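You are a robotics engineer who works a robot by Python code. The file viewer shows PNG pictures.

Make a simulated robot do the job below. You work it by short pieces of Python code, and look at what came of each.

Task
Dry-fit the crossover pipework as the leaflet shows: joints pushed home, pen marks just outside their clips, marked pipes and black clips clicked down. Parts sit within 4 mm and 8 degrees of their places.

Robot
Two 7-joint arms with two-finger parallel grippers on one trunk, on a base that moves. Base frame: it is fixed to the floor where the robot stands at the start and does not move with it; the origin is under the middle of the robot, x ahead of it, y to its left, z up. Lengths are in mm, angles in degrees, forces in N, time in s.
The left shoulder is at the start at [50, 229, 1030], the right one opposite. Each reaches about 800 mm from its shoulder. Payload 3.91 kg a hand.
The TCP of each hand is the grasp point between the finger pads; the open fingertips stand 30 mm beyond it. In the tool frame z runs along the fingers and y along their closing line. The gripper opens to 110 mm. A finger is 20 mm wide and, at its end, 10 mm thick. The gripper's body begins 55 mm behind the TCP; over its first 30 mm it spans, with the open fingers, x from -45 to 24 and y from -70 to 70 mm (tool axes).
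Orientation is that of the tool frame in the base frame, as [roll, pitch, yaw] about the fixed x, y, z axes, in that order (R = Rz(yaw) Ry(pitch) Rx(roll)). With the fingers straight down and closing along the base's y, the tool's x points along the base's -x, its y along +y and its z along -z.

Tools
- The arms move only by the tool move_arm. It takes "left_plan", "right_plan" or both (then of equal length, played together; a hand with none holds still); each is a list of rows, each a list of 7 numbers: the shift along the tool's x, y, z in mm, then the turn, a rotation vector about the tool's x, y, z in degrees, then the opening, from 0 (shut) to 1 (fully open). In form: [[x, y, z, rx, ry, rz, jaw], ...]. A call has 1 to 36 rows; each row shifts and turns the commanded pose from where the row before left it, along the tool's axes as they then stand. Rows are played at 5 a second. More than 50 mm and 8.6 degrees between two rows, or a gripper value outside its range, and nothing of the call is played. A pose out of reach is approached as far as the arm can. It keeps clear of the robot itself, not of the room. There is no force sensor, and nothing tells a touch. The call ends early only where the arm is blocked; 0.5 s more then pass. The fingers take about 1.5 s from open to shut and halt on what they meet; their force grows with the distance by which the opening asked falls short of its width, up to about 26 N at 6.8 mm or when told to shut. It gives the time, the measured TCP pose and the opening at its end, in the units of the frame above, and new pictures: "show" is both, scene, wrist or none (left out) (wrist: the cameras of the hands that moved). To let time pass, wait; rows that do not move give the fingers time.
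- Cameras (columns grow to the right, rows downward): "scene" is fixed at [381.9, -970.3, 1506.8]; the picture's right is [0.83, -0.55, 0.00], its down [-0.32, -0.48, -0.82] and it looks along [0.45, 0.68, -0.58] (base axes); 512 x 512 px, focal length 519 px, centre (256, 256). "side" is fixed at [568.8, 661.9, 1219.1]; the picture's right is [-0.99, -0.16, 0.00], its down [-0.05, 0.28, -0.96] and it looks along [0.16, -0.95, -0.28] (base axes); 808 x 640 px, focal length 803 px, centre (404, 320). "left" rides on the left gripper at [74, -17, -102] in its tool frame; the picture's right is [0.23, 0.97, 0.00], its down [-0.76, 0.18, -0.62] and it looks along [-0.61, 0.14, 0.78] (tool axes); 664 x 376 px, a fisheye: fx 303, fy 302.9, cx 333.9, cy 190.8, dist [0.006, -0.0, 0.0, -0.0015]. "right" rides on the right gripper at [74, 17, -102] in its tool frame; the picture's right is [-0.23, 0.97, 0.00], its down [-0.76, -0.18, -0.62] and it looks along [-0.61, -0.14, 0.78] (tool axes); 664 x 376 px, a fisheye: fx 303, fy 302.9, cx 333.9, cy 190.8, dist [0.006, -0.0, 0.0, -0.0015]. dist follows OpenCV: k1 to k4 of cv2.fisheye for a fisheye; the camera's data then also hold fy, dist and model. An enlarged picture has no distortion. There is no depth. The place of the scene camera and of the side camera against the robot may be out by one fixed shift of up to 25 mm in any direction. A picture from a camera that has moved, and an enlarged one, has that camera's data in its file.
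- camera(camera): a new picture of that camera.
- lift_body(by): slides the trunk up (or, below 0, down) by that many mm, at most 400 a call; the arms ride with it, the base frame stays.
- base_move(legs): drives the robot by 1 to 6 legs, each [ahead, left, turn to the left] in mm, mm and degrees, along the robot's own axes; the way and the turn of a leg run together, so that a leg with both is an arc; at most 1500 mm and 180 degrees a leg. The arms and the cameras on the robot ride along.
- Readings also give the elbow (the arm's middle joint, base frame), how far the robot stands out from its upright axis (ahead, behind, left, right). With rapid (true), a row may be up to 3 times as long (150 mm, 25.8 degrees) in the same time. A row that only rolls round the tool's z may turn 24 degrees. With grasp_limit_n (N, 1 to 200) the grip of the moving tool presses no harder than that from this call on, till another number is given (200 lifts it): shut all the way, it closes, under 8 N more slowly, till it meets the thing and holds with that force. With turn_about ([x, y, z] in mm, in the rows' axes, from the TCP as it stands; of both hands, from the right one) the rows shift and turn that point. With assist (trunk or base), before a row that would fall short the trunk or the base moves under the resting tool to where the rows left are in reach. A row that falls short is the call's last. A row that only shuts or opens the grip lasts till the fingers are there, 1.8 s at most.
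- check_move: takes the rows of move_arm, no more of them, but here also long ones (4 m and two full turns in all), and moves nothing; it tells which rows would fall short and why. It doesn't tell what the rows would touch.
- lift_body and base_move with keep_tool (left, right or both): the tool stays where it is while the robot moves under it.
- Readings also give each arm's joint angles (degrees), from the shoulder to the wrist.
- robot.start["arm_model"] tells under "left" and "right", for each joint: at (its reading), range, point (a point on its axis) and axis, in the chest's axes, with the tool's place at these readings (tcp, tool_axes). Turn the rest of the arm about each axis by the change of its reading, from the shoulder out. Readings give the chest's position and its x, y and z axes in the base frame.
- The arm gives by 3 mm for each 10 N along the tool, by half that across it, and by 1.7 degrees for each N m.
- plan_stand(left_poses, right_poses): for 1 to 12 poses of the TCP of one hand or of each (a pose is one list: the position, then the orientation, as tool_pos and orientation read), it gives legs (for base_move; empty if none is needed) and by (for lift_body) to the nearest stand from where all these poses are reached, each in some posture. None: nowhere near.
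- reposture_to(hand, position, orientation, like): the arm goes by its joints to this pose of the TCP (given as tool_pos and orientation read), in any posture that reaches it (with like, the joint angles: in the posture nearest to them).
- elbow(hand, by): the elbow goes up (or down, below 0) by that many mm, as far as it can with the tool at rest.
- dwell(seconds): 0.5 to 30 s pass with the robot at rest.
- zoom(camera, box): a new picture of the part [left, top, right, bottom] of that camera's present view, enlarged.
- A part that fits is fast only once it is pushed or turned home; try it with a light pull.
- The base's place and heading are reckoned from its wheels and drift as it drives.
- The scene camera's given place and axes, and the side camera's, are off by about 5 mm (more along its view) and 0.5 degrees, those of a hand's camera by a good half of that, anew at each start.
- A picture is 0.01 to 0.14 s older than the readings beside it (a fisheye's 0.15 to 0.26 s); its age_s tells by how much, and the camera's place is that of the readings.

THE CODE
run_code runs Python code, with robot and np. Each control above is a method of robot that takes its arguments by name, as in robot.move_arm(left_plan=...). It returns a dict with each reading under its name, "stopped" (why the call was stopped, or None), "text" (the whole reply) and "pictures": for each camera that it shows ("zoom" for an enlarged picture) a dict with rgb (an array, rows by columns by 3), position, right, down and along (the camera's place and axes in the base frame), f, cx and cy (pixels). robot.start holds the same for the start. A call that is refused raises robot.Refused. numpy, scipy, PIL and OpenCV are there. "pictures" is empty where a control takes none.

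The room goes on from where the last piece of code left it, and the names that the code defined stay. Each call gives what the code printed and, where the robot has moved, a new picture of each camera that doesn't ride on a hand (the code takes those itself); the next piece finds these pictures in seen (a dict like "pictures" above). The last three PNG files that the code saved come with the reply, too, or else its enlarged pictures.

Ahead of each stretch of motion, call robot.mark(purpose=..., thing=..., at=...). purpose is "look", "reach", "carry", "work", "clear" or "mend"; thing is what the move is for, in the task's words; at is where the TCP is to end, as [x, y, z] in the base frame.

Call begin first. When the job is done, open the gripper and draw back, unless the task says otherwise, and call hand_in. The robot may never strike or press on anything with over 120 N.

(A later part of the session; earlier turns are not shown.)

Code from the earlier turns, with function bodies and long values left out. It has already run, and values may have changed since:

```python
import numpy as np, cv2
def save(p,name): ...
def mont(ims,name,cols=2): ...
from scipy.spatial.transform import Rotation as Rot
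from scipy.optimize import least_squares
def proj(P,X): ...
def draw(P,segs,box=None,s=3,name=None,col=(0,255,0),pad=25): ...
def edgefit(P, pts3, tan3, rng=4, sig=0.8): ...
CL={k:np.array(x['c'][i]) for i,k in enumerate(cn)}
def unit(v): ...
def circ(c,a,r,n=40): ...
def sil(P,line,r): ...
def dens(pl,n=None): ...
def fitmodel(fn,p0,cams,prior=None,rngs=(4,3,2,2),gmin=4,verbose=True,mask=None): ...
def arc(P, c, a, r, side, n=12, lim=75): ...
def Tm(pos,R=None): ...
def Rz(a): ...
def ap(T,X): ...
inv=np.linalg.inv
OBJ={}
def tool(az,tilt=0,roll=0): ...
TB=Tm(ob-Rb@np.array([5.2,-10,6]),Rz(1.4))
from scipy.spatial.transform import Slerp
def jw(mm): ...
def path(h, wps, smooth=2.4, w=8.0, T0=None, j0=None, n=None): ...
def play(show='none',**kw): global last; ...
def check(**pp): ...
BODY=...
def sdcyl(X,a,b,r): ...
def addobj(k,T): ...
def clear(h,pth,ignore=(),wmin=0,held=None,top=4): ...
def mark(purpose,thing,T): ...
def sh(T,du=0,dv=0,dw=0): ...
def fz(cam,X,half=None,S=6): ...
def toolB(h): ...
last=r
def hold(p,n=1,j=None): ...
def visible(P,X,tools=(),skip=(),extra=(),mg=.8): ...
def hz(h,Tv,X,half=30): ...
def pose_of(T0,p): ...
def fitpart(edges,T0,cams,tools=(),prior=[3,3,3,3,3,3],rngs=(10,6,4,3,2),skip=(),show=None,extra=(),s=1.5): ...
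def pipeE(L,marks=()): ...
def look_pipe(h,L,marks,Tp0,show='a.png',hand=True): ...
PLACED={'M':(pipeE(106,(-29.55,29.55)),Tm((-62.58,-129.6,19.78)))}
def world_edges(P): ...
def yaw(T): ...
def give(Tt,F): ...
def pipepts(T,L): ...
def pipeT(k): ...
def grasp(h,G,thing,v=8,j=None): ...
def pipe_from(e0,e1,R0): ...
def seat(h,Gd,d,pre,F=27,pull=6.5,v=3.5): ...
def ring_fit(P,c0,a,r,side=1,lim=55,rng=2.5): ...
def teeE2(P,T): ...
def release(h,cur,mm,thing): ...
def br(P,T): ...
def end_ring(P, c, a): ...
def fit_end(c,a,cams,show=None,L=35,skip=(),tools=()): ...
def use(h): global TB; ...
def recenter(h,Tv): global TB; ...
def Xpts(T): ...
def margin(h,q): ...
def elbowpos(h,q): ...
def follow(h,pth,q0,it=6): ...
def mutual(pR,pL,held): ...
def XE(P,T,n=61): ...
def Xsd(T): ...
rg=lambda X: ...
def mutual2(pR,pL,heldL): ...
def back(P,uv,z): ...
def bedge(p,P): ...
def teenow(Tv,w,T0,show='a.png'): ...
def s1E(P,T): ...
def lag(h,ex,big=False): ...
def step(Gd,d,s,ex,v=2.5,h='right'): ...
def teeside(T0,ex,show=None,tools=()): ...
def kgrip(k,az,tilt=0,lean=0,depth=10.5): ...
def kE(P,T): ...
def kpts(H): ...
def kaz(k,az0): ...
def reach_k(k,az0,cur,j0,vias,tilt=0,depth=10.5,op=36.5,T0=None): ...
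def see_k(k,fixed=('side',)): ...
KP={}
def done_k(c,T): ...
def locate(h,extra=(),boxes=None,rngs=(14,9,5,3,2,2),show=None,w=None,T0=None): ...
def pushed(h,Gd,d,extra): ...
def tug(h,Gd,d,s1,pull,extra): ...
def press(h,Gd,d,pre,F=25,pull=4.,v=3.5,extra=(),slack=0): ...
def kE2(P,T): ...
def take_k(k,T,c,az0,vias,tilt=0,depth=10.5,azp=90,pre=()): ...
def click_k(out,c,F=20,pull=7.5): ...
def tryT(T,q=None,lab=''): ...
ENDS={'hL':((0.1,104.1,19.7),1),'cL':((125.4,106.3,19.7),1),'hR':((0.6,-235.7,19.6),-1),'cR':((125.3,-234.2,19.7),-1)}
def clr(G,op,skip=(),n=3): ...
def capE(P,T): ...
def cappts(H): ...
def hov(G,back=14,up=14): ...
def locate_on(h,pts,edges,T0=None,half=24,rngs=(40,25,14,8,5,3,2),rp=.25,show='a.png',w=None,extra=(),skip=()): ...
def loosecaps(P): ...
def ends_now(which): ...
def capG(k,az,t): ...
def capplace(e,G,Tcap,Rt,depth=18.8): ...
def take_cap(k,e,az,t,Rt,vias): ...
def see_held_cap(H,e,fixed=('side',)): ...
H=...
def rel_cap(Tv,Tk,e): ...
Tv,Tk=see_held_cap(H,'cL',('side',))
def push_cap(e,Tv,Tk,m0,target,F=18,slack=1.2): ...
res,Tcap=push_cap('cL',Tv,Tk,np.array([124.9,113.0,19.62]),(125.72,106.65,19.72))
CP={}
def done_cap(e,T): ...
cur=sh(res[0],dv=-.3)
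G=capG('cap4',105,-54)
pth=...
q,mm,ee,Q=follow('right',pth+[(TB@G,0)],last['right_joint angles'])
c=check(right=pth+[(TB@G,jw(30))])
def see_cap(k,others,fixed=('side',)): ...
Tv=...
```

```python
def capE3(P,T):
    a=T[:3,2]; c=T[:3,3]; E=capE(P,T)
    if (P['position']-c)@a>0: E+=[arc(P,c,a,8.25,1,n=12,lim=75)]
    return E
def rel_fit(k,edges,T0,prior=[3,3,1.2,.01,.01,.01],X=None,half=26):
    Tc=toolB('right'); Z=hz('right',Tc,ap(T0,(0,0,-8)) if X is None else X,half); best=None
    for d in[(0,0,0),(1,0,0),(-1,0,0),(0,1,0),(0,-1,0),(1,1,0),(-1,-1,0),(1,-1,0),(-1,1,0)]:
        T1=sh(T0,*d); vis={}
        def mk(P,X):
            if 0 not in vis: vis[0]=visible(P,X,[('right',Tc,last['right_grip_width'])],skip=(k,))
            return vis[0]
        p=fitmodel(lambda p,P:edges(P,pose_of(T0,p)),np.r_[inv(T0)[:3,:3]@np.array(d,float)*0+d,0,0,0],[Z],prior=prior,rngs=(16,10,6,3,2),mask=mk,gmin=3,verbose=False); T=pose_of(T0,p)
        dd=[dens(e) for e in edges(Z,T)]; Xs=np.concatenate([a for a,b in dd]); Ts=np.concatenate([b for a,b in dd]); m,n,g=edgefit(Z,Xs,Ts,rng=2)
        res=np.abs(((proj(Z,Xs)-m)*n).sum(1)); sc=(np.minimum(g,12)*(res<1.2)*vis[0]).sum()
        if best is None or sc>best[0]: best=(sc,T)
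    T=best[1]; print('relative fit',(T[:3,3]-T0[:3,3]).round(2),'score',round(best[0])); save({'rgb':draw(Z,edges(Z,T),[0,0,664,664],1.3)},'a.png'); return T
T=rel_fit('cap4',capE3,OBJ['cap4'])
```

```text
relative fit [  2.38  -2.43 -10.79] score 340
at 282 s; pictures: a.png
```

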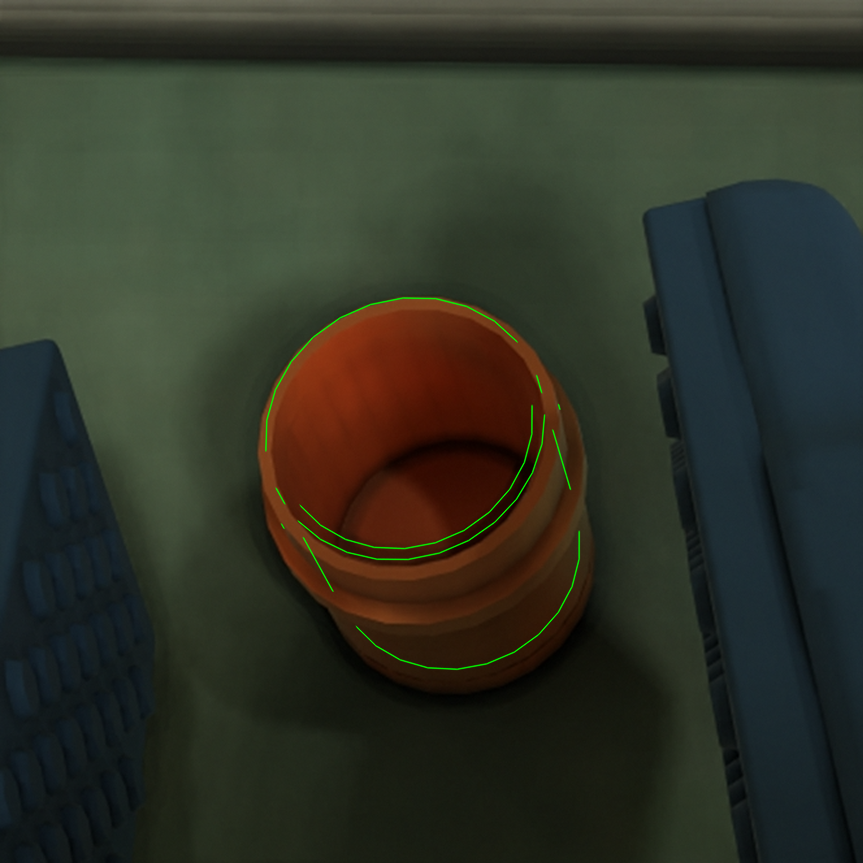

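```python
Tc=toolB('right'); T0=OBJ['cap4']; Z=hz('right',Tc,ap(T0,(0,0,-8)),26)
def bb(p):
    uv=proj(Z,circ(T0[:3,3]+p,(0,0,1),9.02,120))*1.3; return np.r_[uv.min(0),uv.max(0)]
s=least_squares(lambda p:bb(p)-[258,296,562,580],np.zeros(3)); print(s.x.round(2),s.fun.round(1))
T1=sh(T0,*s.x)
T=fitpart(capE,T1,[Z],[('right',Tc,30)],skip=('cap4',),prior=[1,1,1,.01,.01,.01],rngs=(4,3,2),show='a.png'); print((T[:3,3]-T0[:3,3]).round(2))
```

```text
[-0.78  3.46  1.29] [ 0.5 -0.6 -0.5  0.5]
fit [ 0.27 -0.35 -0.91 -0.   -0.   -0.  ] med 0.28 n [54]
[-0.52  3.11  0.38]
at 282 s; pictures: a.png
```

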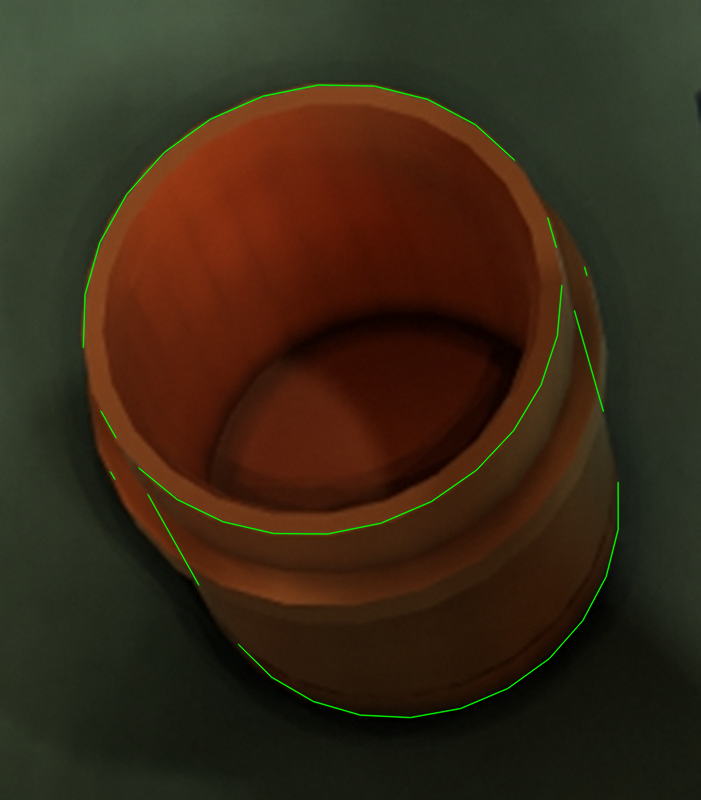

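```python
recenter('right',sh(Tc,*(T0[:3,3]-T[:3,3])))
vias=lambda G,Gp:[(sh(G,du=-2,dv=8,dw=28),14,0),(Tm((55,-380,108),tool(102,-38)),42,0),(Tm((2,55,125),tool(90,30)),48,0)]
G=capG('cap4',105,-54); Gp,H=capplace('hL',G,OBJ['cap4'],tool(90,36))
pth=path('right',vias(G,Gp)+[(sh(Gp,dv=26,dw=32),35,0),(sh(Gp,dv=24,dw=1.5),12,0),(Gp,5,0)],T0=TB@G,j0=0,w=8.4); clear('right',pth,wmin=19.5,top=8,ignore=('cap4','L2','table'))
H=take_cap('cap4','hL',105,-54,tool(90,36),vias)
if H is not None: Tv,Tk=see_held_cap(H,'hL',('side',)); Te,Tc=rel_cap(Tv,Tk,'hL')
```

```text
shift [ 0.52 -3.11 -0.38]
clearance: [('finger', 'k_hL', 4.6, 25), ('finger', 'hL', 7.4, 25), ('body', 'vblue', 8.9, 0), ('finger', 'board', 11.0, 25), ('body', 'cap2', 17.0, 0), ('body', 'X', 22.7, 19), ('body', 'k_hM', 23.4, 25), ('body', 'hM', 27.4, 25)]
right t 283.8 tip(board) [  76.5 -463.8    2.8] meas-cmd [ 1.8 -0.7 -0. ] [0.06 0.14 0.04] w 19.0 q [72.8, 55.1, -123.5, 95.6, 46.5, -94.4, -20.6] chest [379.2, -235.8, 1247.2]
clearance: [('finger', 'L2', 2.3, 18), ('held', 'L2', 6.0, 18), ('held', 'board', 11.7, 18), ('finger', 'board', 12.5, 18), ('body', 'X', 19.6, 18)]
rows 21 margin 12 0.0
right t 288.5 tip(board) [  0.6 114.9  22.3] meas-cmd [ 1.  -1.1 -0.9] [-0.2  -0.01  0.1 ] w 18.9 q [62.5, 17.3, -90.8, 79.4, 66.6, -41.1, -2.2] chest [379.0, -235.6, 1243.7]
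cam fit [-0.47  1.92 -0.17 -0.01 -0.08  0.25] med 0.23 n 164 sd [0.03 0.02 0.04 0.02 0.01 0.01]
visual - commanded (array([-0.97,  1.98, -0.17]), array([-0.01, -0.08,  0.25]))
fit [ 0.07  1.72 -0.93 -0.05 -0.   -0.17] med 0.37 n [28, 34]
cap mouth [ -1.17 113.81  20.1 ] axis [ 0. -1.  0.] pipe end (-0.3, 104.9, 19.7)
fit [ 0.12 -0.02  0.02  0.    0.    0.  ] med 0.25 n [30]
fit [-0.02 -0.86  0.29  0.   -0.   -0.  ] med 0.24 n [28]
hand camera only: pipe end [ -0.18 104.88  19.72] cap mouth [ -1.2  112.94  20.4 ]
at 289 s; pictures: scene, side, b.png, a.png, c.png
```

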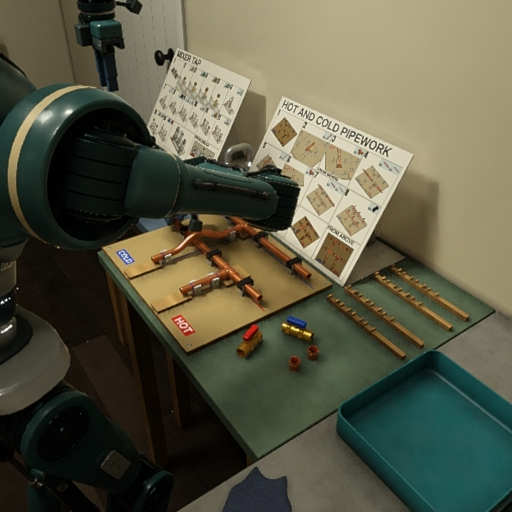

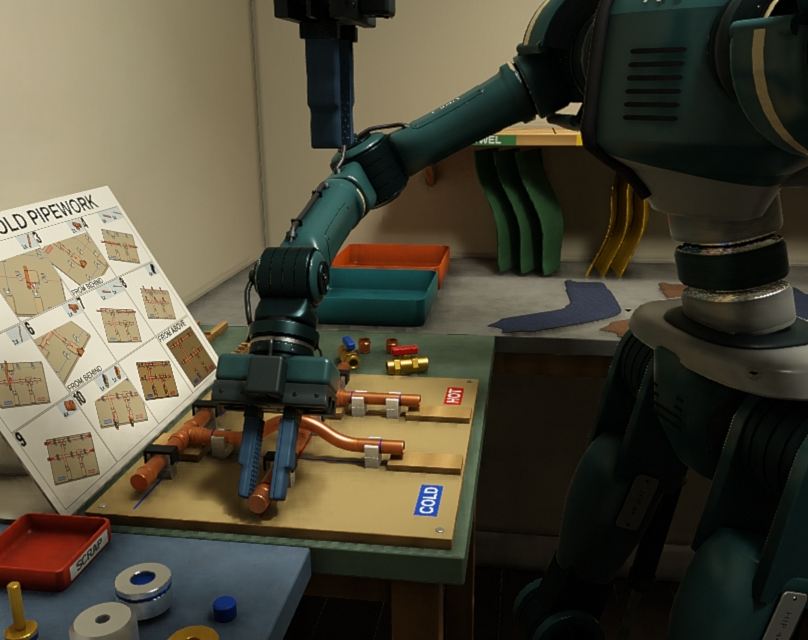

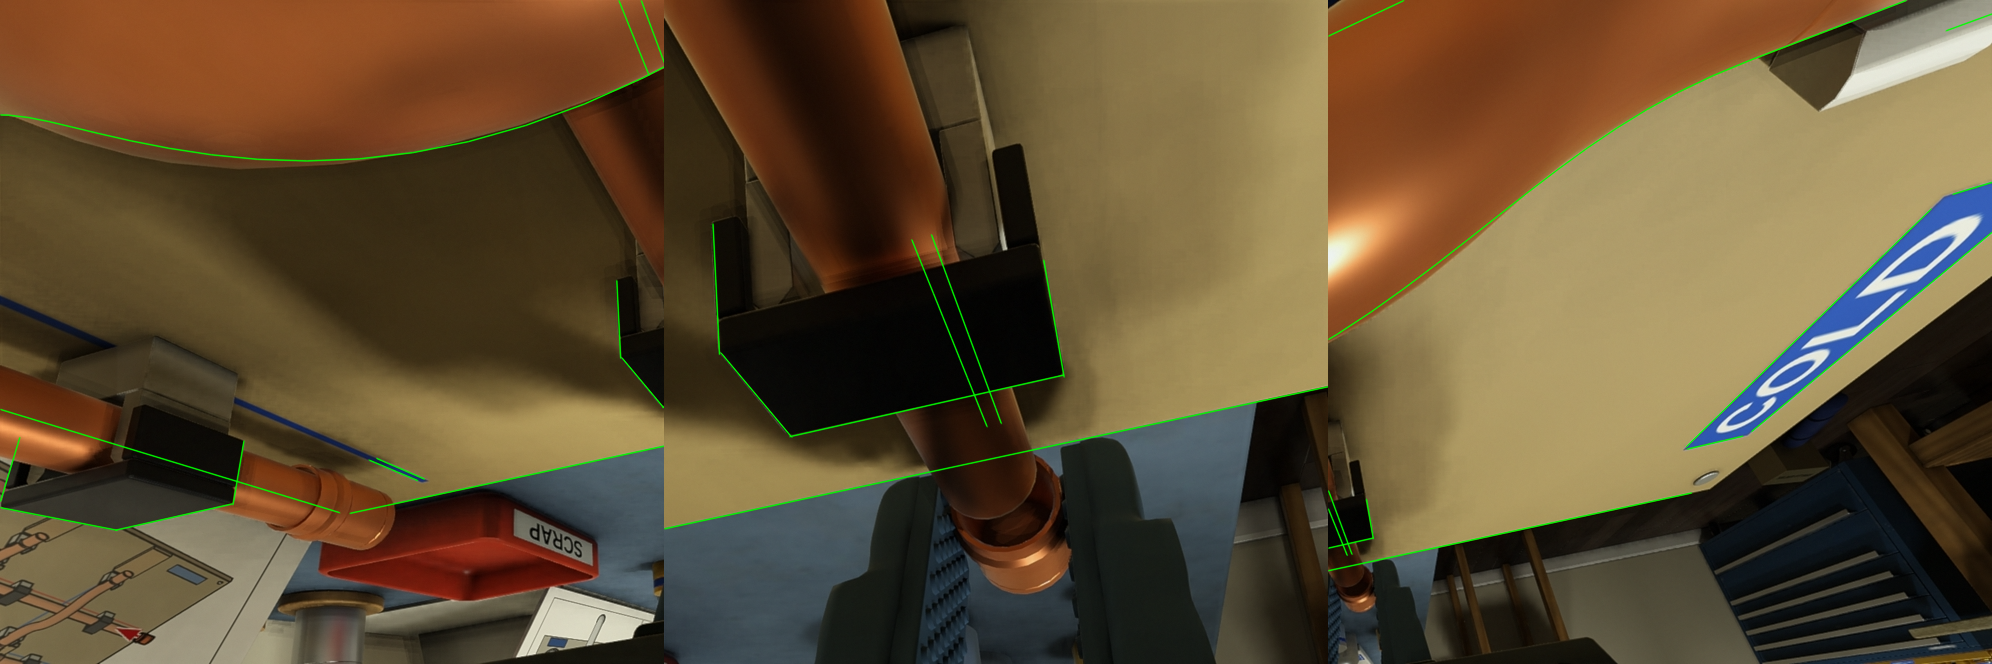

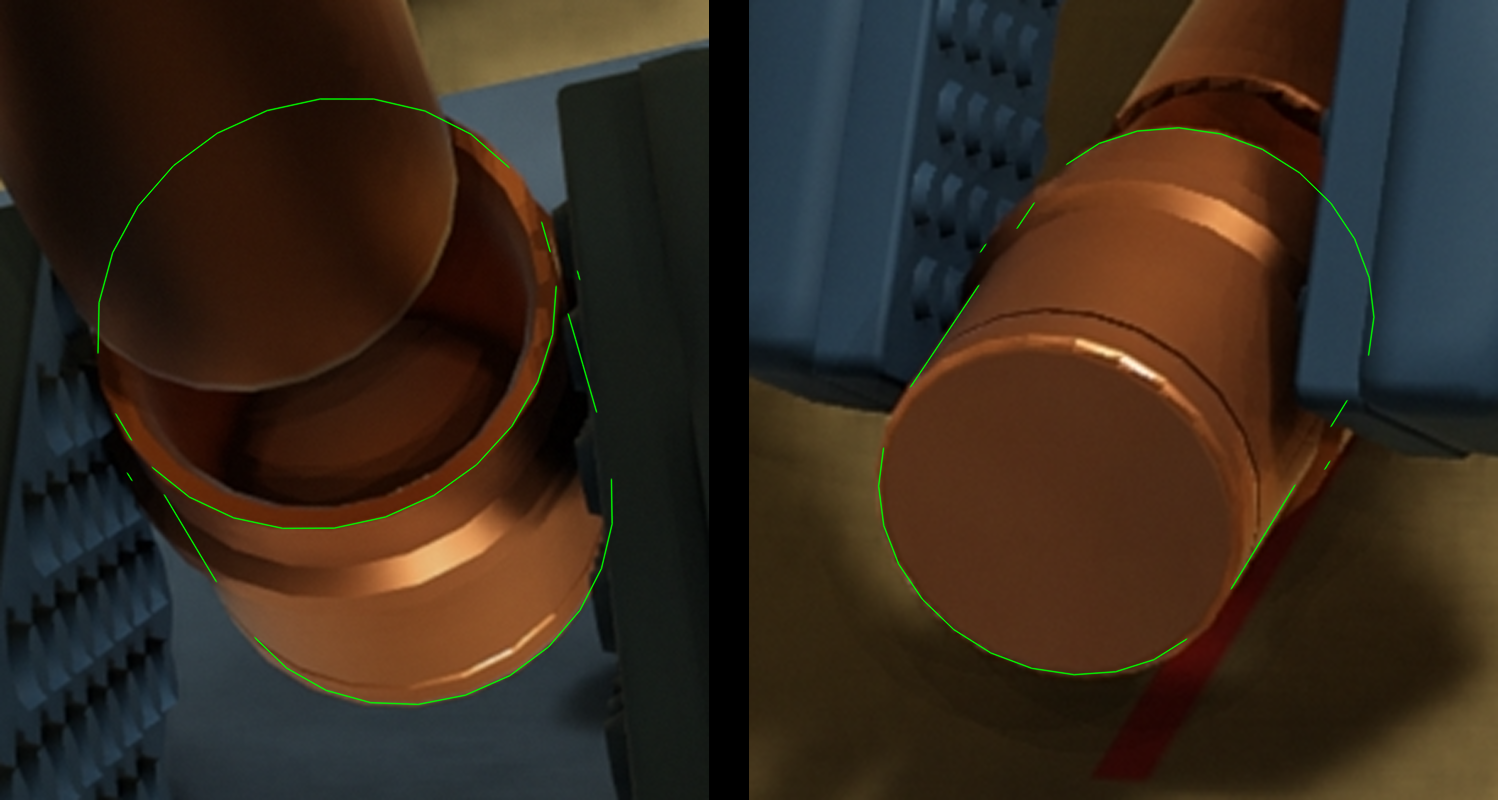

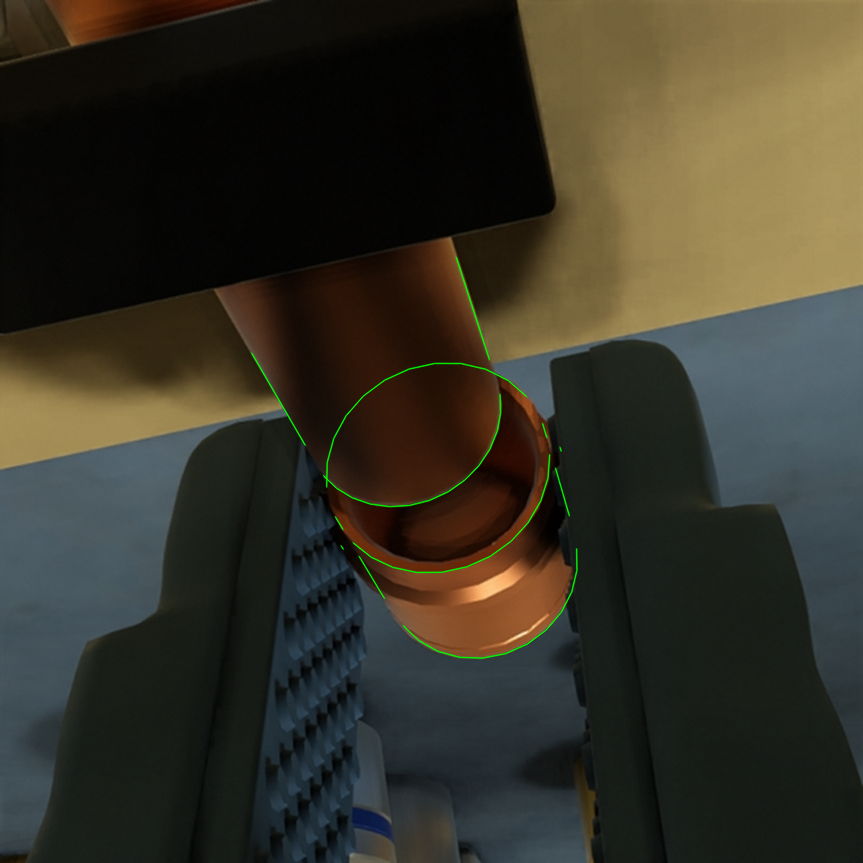

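```python
def give(Tt,F):
    R=Tt[:3,:3]; F=np.array(F,float); d=R@(np.array([.167,.167,.3])*(R.T@F)); n=unit(F); return sh(Tt,*(n*(d@n)))
res,Tcap=push_cap('hL',Tv,Tk,np.array([-1.2,113.8,20.15]),(-0.22,104.9,19.72),F=16,slack=1.0)
```

```text
shift [-0.97  1.98 -0.17]
right t 291.6 tip(board) [ 1.  91.1 22.5] meas-cmd [ 1.4  5.1 -0.2] [0.3  0.09 0.06] w 18.9 q [61.7, 22.9, -90.5, 85.1, 66.0, -40.3, -2.3] chest [380.0, -236.5, 1244.4]
cam fit [ 1.   -0.2   0.09  0.53  0.09  0.38] med 0.28 n 298 sd [0.03 0.02 0.03 0.02 0.01 0.01]
visual - commanded (array([0.03, 4.88, 1.31]), array([0.53, 0.09, 0.38]))
pushed: hand is -0.47 past the expected home, aim 4.41
fit [ 0.1  -0.1  -0.07 -0.04 -0.    0.16] med 0.26 n [25, 37]
cap mouth [-0.07 86.51 20.86] axis [ 0.01 -1.   -0.01] on by 18.39
at 292 s; pictures: scene, side, a.png
```

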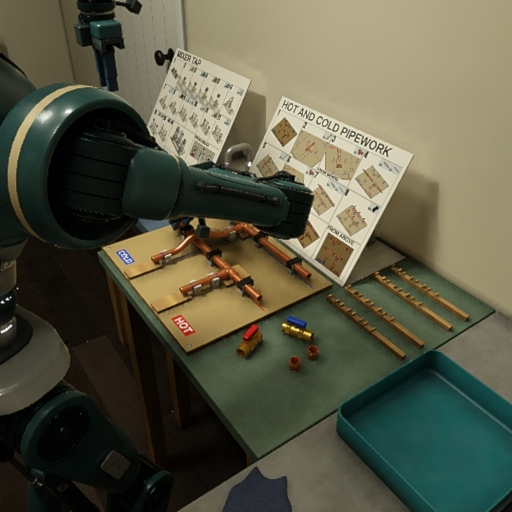

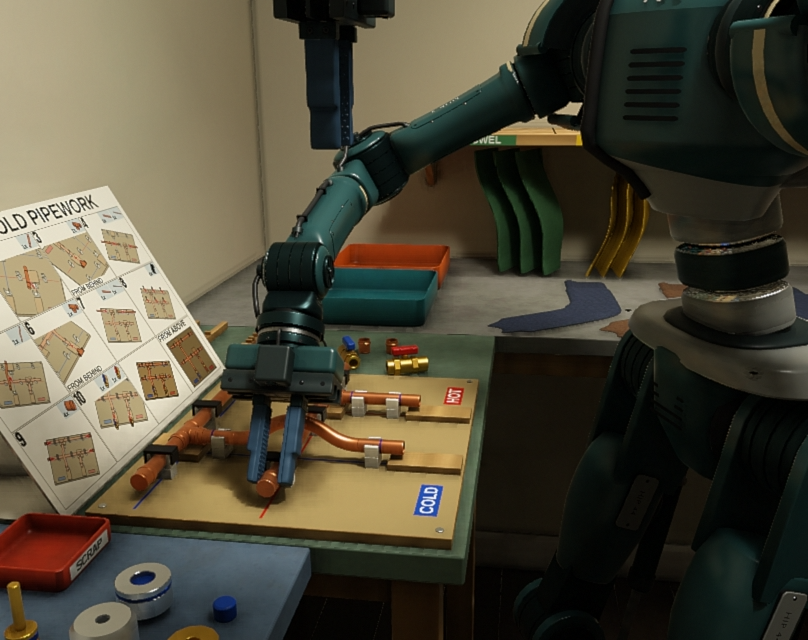

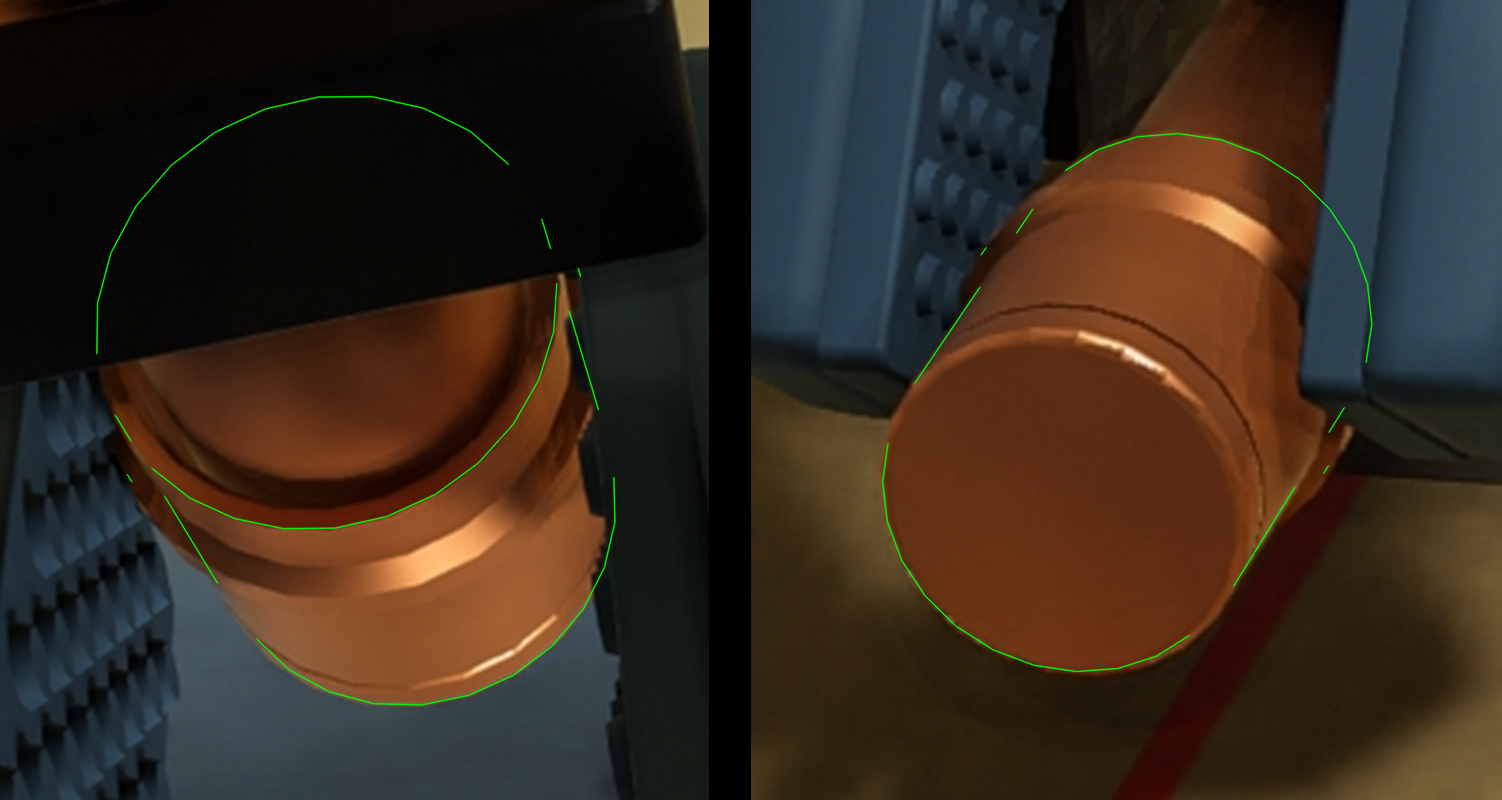

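```python
done_cap('hL',Tcap); cur=sh(res[0],dv=-.3)
def plan_cap(k,e,az,cur,j0,via,q0,t=54):
    G=capG(k,az,t)
    pA=path('right',via+[(hov(G,16,45),42,jw(30)),(hov(G,12,14),16,jw(30))],T0=TB@cur,j0=jw(j0),w=8.4)
    clear('right',pA[2:]+[(TB@G,jw(30))],top=5); q,mm,ee,Q=follow('right',pA+[(TB@G,0)],q0); print(' reach rows',len(pA),'margin',round(mm),round(ee,1),q.round(),'min|q6|',np.abs(Q[:,5]).min().round(),'max step',np.abs(np.diff(Q,axis=0)).max().round())
    Gp,H=capplace(e,G,OBJ[k],tool(90,-(90-t)),18.4)
    pB=path('right',viasR(G,Gp)+[(sh(Gp,dv=-26,dw=32),35,0),(sh(Gp,dv=-24,dw=1.5),12,0)],T0=TB@G,j0=0,w=8.4)
    clear('right',pB[2:],held=cappts(H),wmin=19.5,top=5,ignore=(k,)); q,mm,ee,Q=follow('right',pB+[(TB@Gp,0)],q); print(' carry rows',len(pB),'margin',round(mm),round(ee,1),q.round(),'min|q6|',np.abs(Q[:,5]).min().round(),'max step',np.abs(np.diff(Q,axis=0)).max().round())
    return G,pA,pB,Gp,q
def viasR(G,Gp):
    Rm=Slerp([0,1],Rot.from_matrix([G[:3,:3],Gp[:3,:3]]))(.25).as_matrix()
    return [(sh(G,dw=28),14,0),(Tm(np.r_[G[:2,3]*.75+Gp[:2,3]*.25,92],Rm),42,0)]
for k,az in(('cap3',15),('cap3',28),('cap2',5),('cap2',-15)):
    print(k,az)
    o=plan_cap(k,'hR',az,cur,27,[(sh(cur,dv=2,dw=36),16,jw(27)),(Tm((0,20,130),tool(85,24)),45,jw(30)),(Tm((-15,-300,115),tool(az+15,38)),48,jw(30))],last['right_joint angles'])
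```

```text
cap3 15
clearance: [('body', 'table', 1.6, 17), ('finger', 'table', 3.5, 17), ('finger', 'cap3', 5.2, 17), ('finger', 'cap_hL', 15.5, 0), ('finger', 'L2', 17.2, 0)]
 reach rows 19 margin 3 10.3 [ -0.  86. -81. 125. -53. -62. 133.] min|q6| 42.0 max step 24.0
clearance: [('finger', 'S2', 2.5, 18), ('held', 'S2', 6.2, 18), ('held', 'board', 11.6, 18), ('finger', 'board', 12.4, 18), ('held', 'cap2', 23.0, 0)]
 carry rows 21 margin 3 12.7 [  67.   33.  -99.   95.   68. -107.    1.] min|q6| 51.0 max step 18.0
cap3 28
clearance: [('body', 'table', 1.6, 17), ('finger', 'table', 3.5, 17), ('finger', 'cap3', 5.2, 17), ('finger', 'cap_hL', 15.6, 0), ('finger', 'L2', 17.4, 0)]
 reach rows 19 margin 4 0.0 [  21.   90. -102.  121.  -67.  -51.  139.] min|q6| 30.0 max step 31.0
clearance: [('finger', 'S2', 2.5, 17), ('held', 'S2', 6.2, 17), ('held', 'board', 11.3, 17), ('finger', 'board', 12.4, 17), ('held', 'cap2', 23.0, 0)]
 carry rows 20 margin 3 0.2 [  66.   33.  -99.   95.   68. -107.    1.] min|q6| 37.0 max step 24.0
cap2 5
clearance: [('body', 'table', 1.6, 17), ('finger', 'table', 3.5, 17), ('finger', 'cap2', 5.2, 17), ('finger', 'vblue', 5.9, 17), ('finger', 'cap3', 7.6, 17)]
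 reach rows 19 margin 3 12.8 [ -1.  82. -70. 124. -38. -64. 126.] min|q6| 42.0 max step 18.0
clearance: [('finger', 'S2', 2.6, 18), ('held', 'S2', 6.2, 18), ('held', 'board', 11.3, 18), ('finger', 'board', 12.4, 18), ('held', 'vblue', 17.2, 0)]
 carry rows 21 margin 4 0.0 [  67.   33.  -99.   95.   68. -107.    1.] min|q6| 60.0 max step 15.0
cap2 -15
clearance: [('body', 'table', 1.6, 20), ('finger', 'cap3', 2.1, 20), ('body', 'vred', 2.8, 20), ('finger', 'table', 3.5, 20), ('finger', 'vblue', 3.8, 20)]
 reach rows 22 margin 3 15.5 [-10.  69. -52. 126. -25. -81. 119.] min|q6| 42.0 max step 12.0
clearance: [('finger', 'S2', 2.6, 20), ('held', 'S2', 6.2, 20), ('held', 'board', 11.6, 20), ('finger', 'vblue', 12.2, 0), ('finger', 'board', 12.4, 20)]
 carry rows 23 margin 4 0.0 [  67.   33. -100.   95.   68. -106.    1.] min|q6| 81.0 max step 10.0
at 292 s; pictures: none, as the robot has not moved
```

```python
k,az='cap3',25
o=plan_cap(k,'hR',az,cur,27,[(sh(cur,dv=2,dw=36),16,jw(27)),(Tm((10,20,130),tool(85,24)),45,jw(30)),(Tm((25,-290,100),tool(az+10,30)),48,jw(30))],last['right_joint angles'],t=49)
G,pA,pB,Gp,_=o
q,mm,ee,Q=follow('right',pA+[(TB@G,0)]+pB,last['right_joint angles']); print(Q[::2].round())
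check(right=pA+[(TB@G,0)]); check(right=pA+[(TB@G,0)]+pB)
print(BODY['right'][BODY['right'][:,0]>50].min(0),BODY['right'][BODY['right'][:,0]>50].max(0))
```

```text
clearance: [('finger', 'table', 3.8, 17), ('finger', 'cap3', 5.2, 17), ('body', 'table', 14.8, 17), ('finger', 'cap_hL', 16.2, 0), ('finger', 'L2', 18.1, 0)]
 reach rows 19 margin 6 0.0 [ 17.  92. -96. 125. -56. -47. 133.] min|q6| 35.0 max step 29.0
clearance: [('finger', 'S2', 2.3, 17), ('held', 'S2', 6.2, 17), ('held', 'board', 11.3, 17), ('finger', 'board', 11.9, 17), ('held', 'vblue', 23.0, 8)]
 carry rows 20 margin 3 3.3 [  69.   29. -105.   92.   71. -108.    2.] min|q6| 39.0 max step 23.0
[[  61.   23.  -89.   86.   64.  -42.   -2.]
 [  61.   24.  -85.   89.   64.  -48.   -0.]
 [  65.   30.  -82.   99.   65.  -62.    7.]
 [  63.   44.  -80.  113.   59.  -65.   21.]
 [  55.   61.  -77.  125.   50.  -61.   34.]
 [  45.   78.  -74.  131.   43.  -53.   46.]
 [  32.   94.  -77.  136.   16.  -38.   72.]
 [  29.  102.  -97.  137.  -40.  -38.  118.]
 [  24.   99. -102.  131.  -57.  -46.  132.]
 [  19.   96.  -98.  129.  -57.  -48.  133.]
 [  15.   92.  -94.  125.  -56.  -47.  133.]
 [  13.   96.  -89.  130.  -52.  -45.  129.]
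 [  14.  100.  -78.  138.  -20.  -39.   97.]
 [   9.   96.  -56.  141.   22.  -49.   56.]
 [  14.   81.  -47.  138.   42.  -74.   30.]
 [  26.   64.  -51.  130.   47.  -98.   16.]
 [  41.   53.  -64.  120.   51. -111.    8.]
 [  64.   43.  -91.  108.   65. -111.    7.]
 [  69.   36. -101.   99.   70. -111.    2.]
 [  69.   34. -104.   96.   70. -108.    2.]]
20 rows: every row is in reach
40 rows: every row is in reach
[  54.88   -8.   -130.  ] [ 98.  42. -88.]
at 292 s; pictures: scene, side
```

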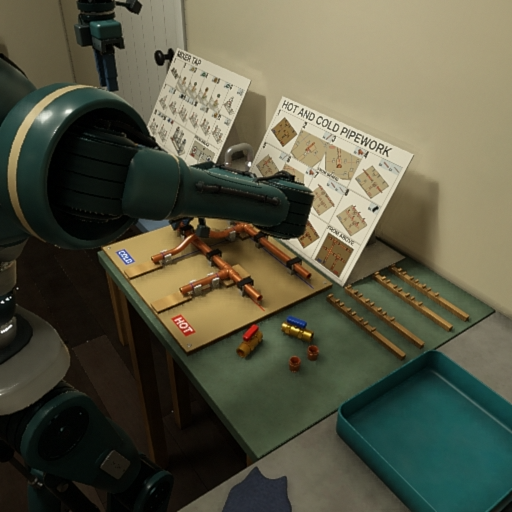

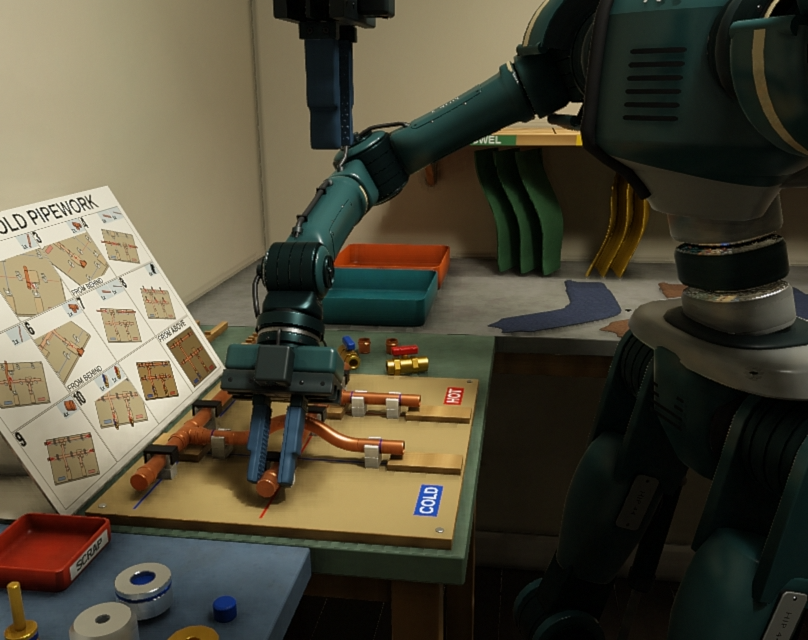

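```python
def viasR(G,Gp):
    sl=Slerp([0,1],Rot.from_matrix([G[:3,:3],Gp[:3,:3]]))
    return [(sh(G,du=6,dw=28),14,0),(Tm((max(G[0,3]+75,.5*(G[0,3]+Gp[0,3])),G[1,3]*.75+Gp[1,3]*.25,86),sl(.3).as_matrix()),42,0),(Tm((min(Gp[0,3]+22,120),Gp[1,3]-42,90),sl(.8).as_matrix()),42,0)]
G,pA,pB,Gp,_=plan_cap('cap3','hR',25,cur,27,[(sh(cur,dv=2,dw=36),16,jw(27)),(Tm((15,20,130),tool(85,24)),45,jw(30)),(Tm((45,-300,100),tool(38,30)),48,jw(30))],last['right_joint angles'],t=49)
c=check(right=pA+[(TB@G,0)]+pB)
if 'every row is in reach' in c['text']:
    release('right',cur,27,'cap')
    mark('reach','cap',G); r=play(right=hold(pA,2))
    Tv,tl=locate('right',show='b.png',rngs=(24,16,9,5,3,2,2))
    Z=hz('right',Tv,OBJ['cap3'][:3,3]-[0,0,8],26); save({'rgb':draw(Z,capE(Z,OBJ['cap3']),[0,0,664,664],1.3)},'a.png')
```

```text
clearance: [('finger', 'table', 3.8, 18), ('finger', 'cap3', 5.2, 18), ('body', 'table', 14.8, 18), ('finger', 'cap_hL', 14.8, 0), ('finger', 'L2', 16.9, 0)]
 reach rows 20 margin 8 0.0 [ 20.  92. -99. 125. -56. -47. 133.] min|q6| 32.0 max step 31.0
clearance: [('finger', 'S2', 2.3, 17), ('held', 'S2', 6.2, 17), ('held', 'board', 11.3, 17), ('finger', 'board', 11.9, 17), ('held', 'vblue', 12.7, 3)]
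 carry rows 20 margin 4 0.0 [  69.   29. -105.   92.   71. -108.    2.] min|q6| 35.0 max step 27.0
41 rows: every row is in reach
right t 292.3 tip(board) [ 2.  88.4 22.8] meas-cmd [ 2.5 -2.1  0.2] [0.09 0.49 0.15] w 27.0 q [61.9, 22.6, -90.4, 84.4, 66.8, -40.8, -2.9] chest [377.8, -237.2, 1245.2]
right t 296.8 tip(board) [ -44.2 -400.5   23.9] meas-cmd [ 3.2  0.2 -1. ] [ 0.07  0.15 -0.05] w 30.2 q [52.8, 97.4, -129.0, 128.3, -56.0, -43.3, 129.7] chest [378.6, -236.1, 1247.3]
cam fit [ 0.59 -1.69  1.    0.15 -0.14  0.14] med 0.26 n 764 sd [0.1  0.04 0.07 0.01 0.02 0.01]
visual - commanded (array([ 0.55, -1.28,  1.46]), array([ 0.15, -0.14,  0.14]))
at 297 s; pictures: scene, side, b.png, a.png
```

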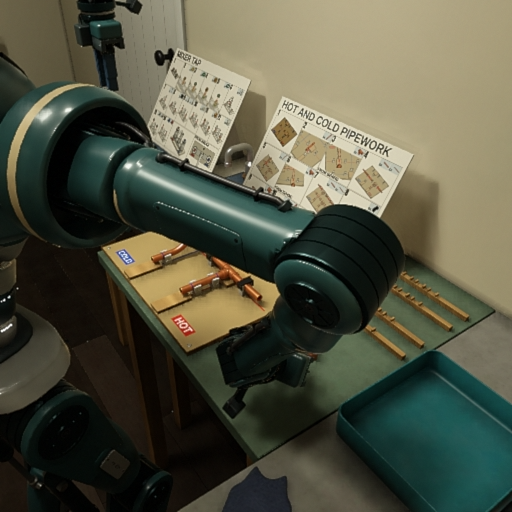

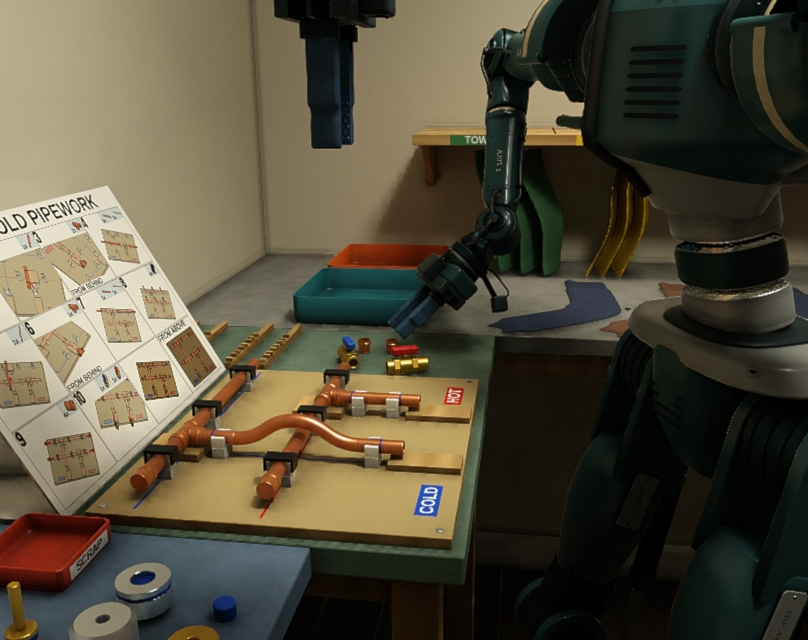

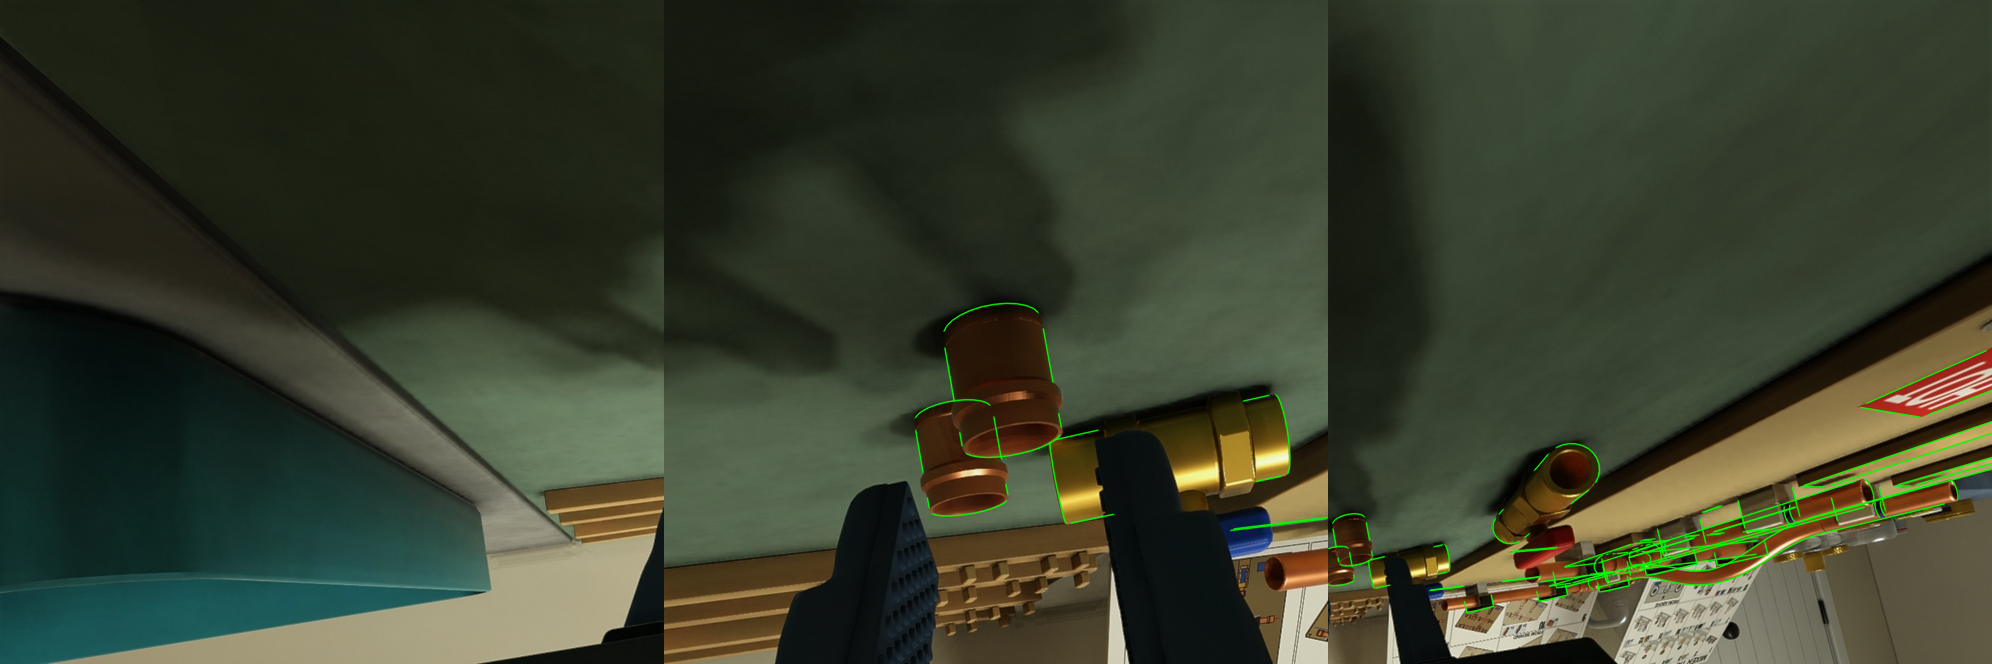

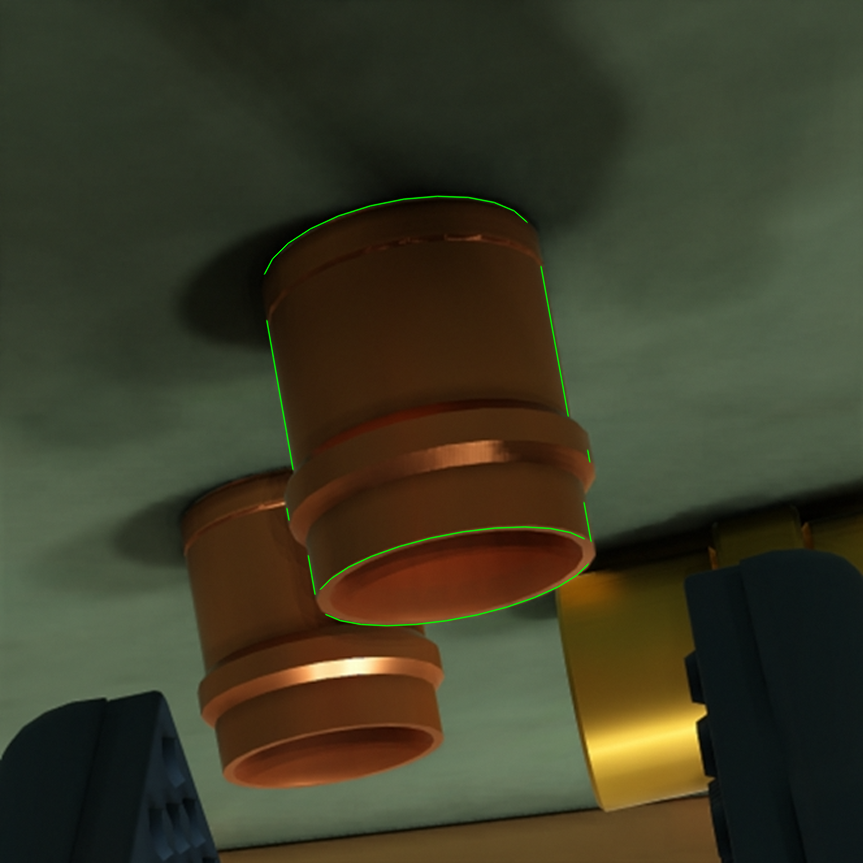

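```python
recenter('right',Tv)
p,s=ENDS['hR']; cams=[fz('side',np.array(p)+[0,10,0]),fz('scene',np.array(p)+[0,10,0])]
x=fit_end((0.8,-235.5,19.6),(0,-1,0),cams,L=28,skip=('S2',),show='e.png'); print(x.round(2))
if np.linalg.norm(x-p)<2: ENDS['hR']=(tuple(x.round(2)),-1)
H=take_cap('cap3','hR',25,49,tool(90,-41),viasR)
if H is not None: Tv,Tk=see_held_cap(H,'hR',('side','scene'))
```

```text
shift [ 0.55 -1.28  1.46]
fit [-0.4  -0.34 -0.03  0.    0.    0.  ] med 0.25 n [23, 44]
[   0.4  -235.84   19.57]
right t 298.7 tip(board) [ -37.6 -396.9    2.5] meas-cmd [ 1.6 -0.  -0.5] [ 0.03  0.24 -0.05] w 18.9 q [52.1, 91.5, -129.7, 124.1, -55.4, -46.2, 132.0] chest [378.6, -236.2, 1247.2]
clearance: [('finger', 'S2', 2.4, 17), ('held', 'S2', 5.9, 17), ('held', 'board', 11.3, 17), ('finger', 'board', 11.9, 17), ('held', 'vblue', 12.6, 3)]
rows 20 margin 4 0.0
right t 303.2 tip(board) [   1.3 -245.5   23.1] meas-cmd [0.9 1.3 0.1] [-0.1 -0.  -0.2] w 18.8 q [73.7, 31.7, -111.1, 94.1, 74.1, -103.4, 2.8] chest [378.0, -236.6, 1245.3]
cam fit [ 0.58  1.83  0.5  -0.13  0.08 -0.22] med 0.23 n 97 sd [0.2  0.25 0.05 0.07 0.04 0.04]
visual - commanded (array([0.27, 1.44, 0.55]), array([-0.13,  0.08, -0.22]))
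fit [ 0.3   0.33 -1.09 -0.21 -0.   -0.13] med 0.27 n [40, 5, 32]
cap mouth [   0.99 -239.27   20.52] axis [ 0.01  1.   -0.01] pipe end (np.float64(0.4), np.float64(-235.84), np.float64(19.57))
at 303 s; pictures: scene, side, e.png, b.png, a.png
```

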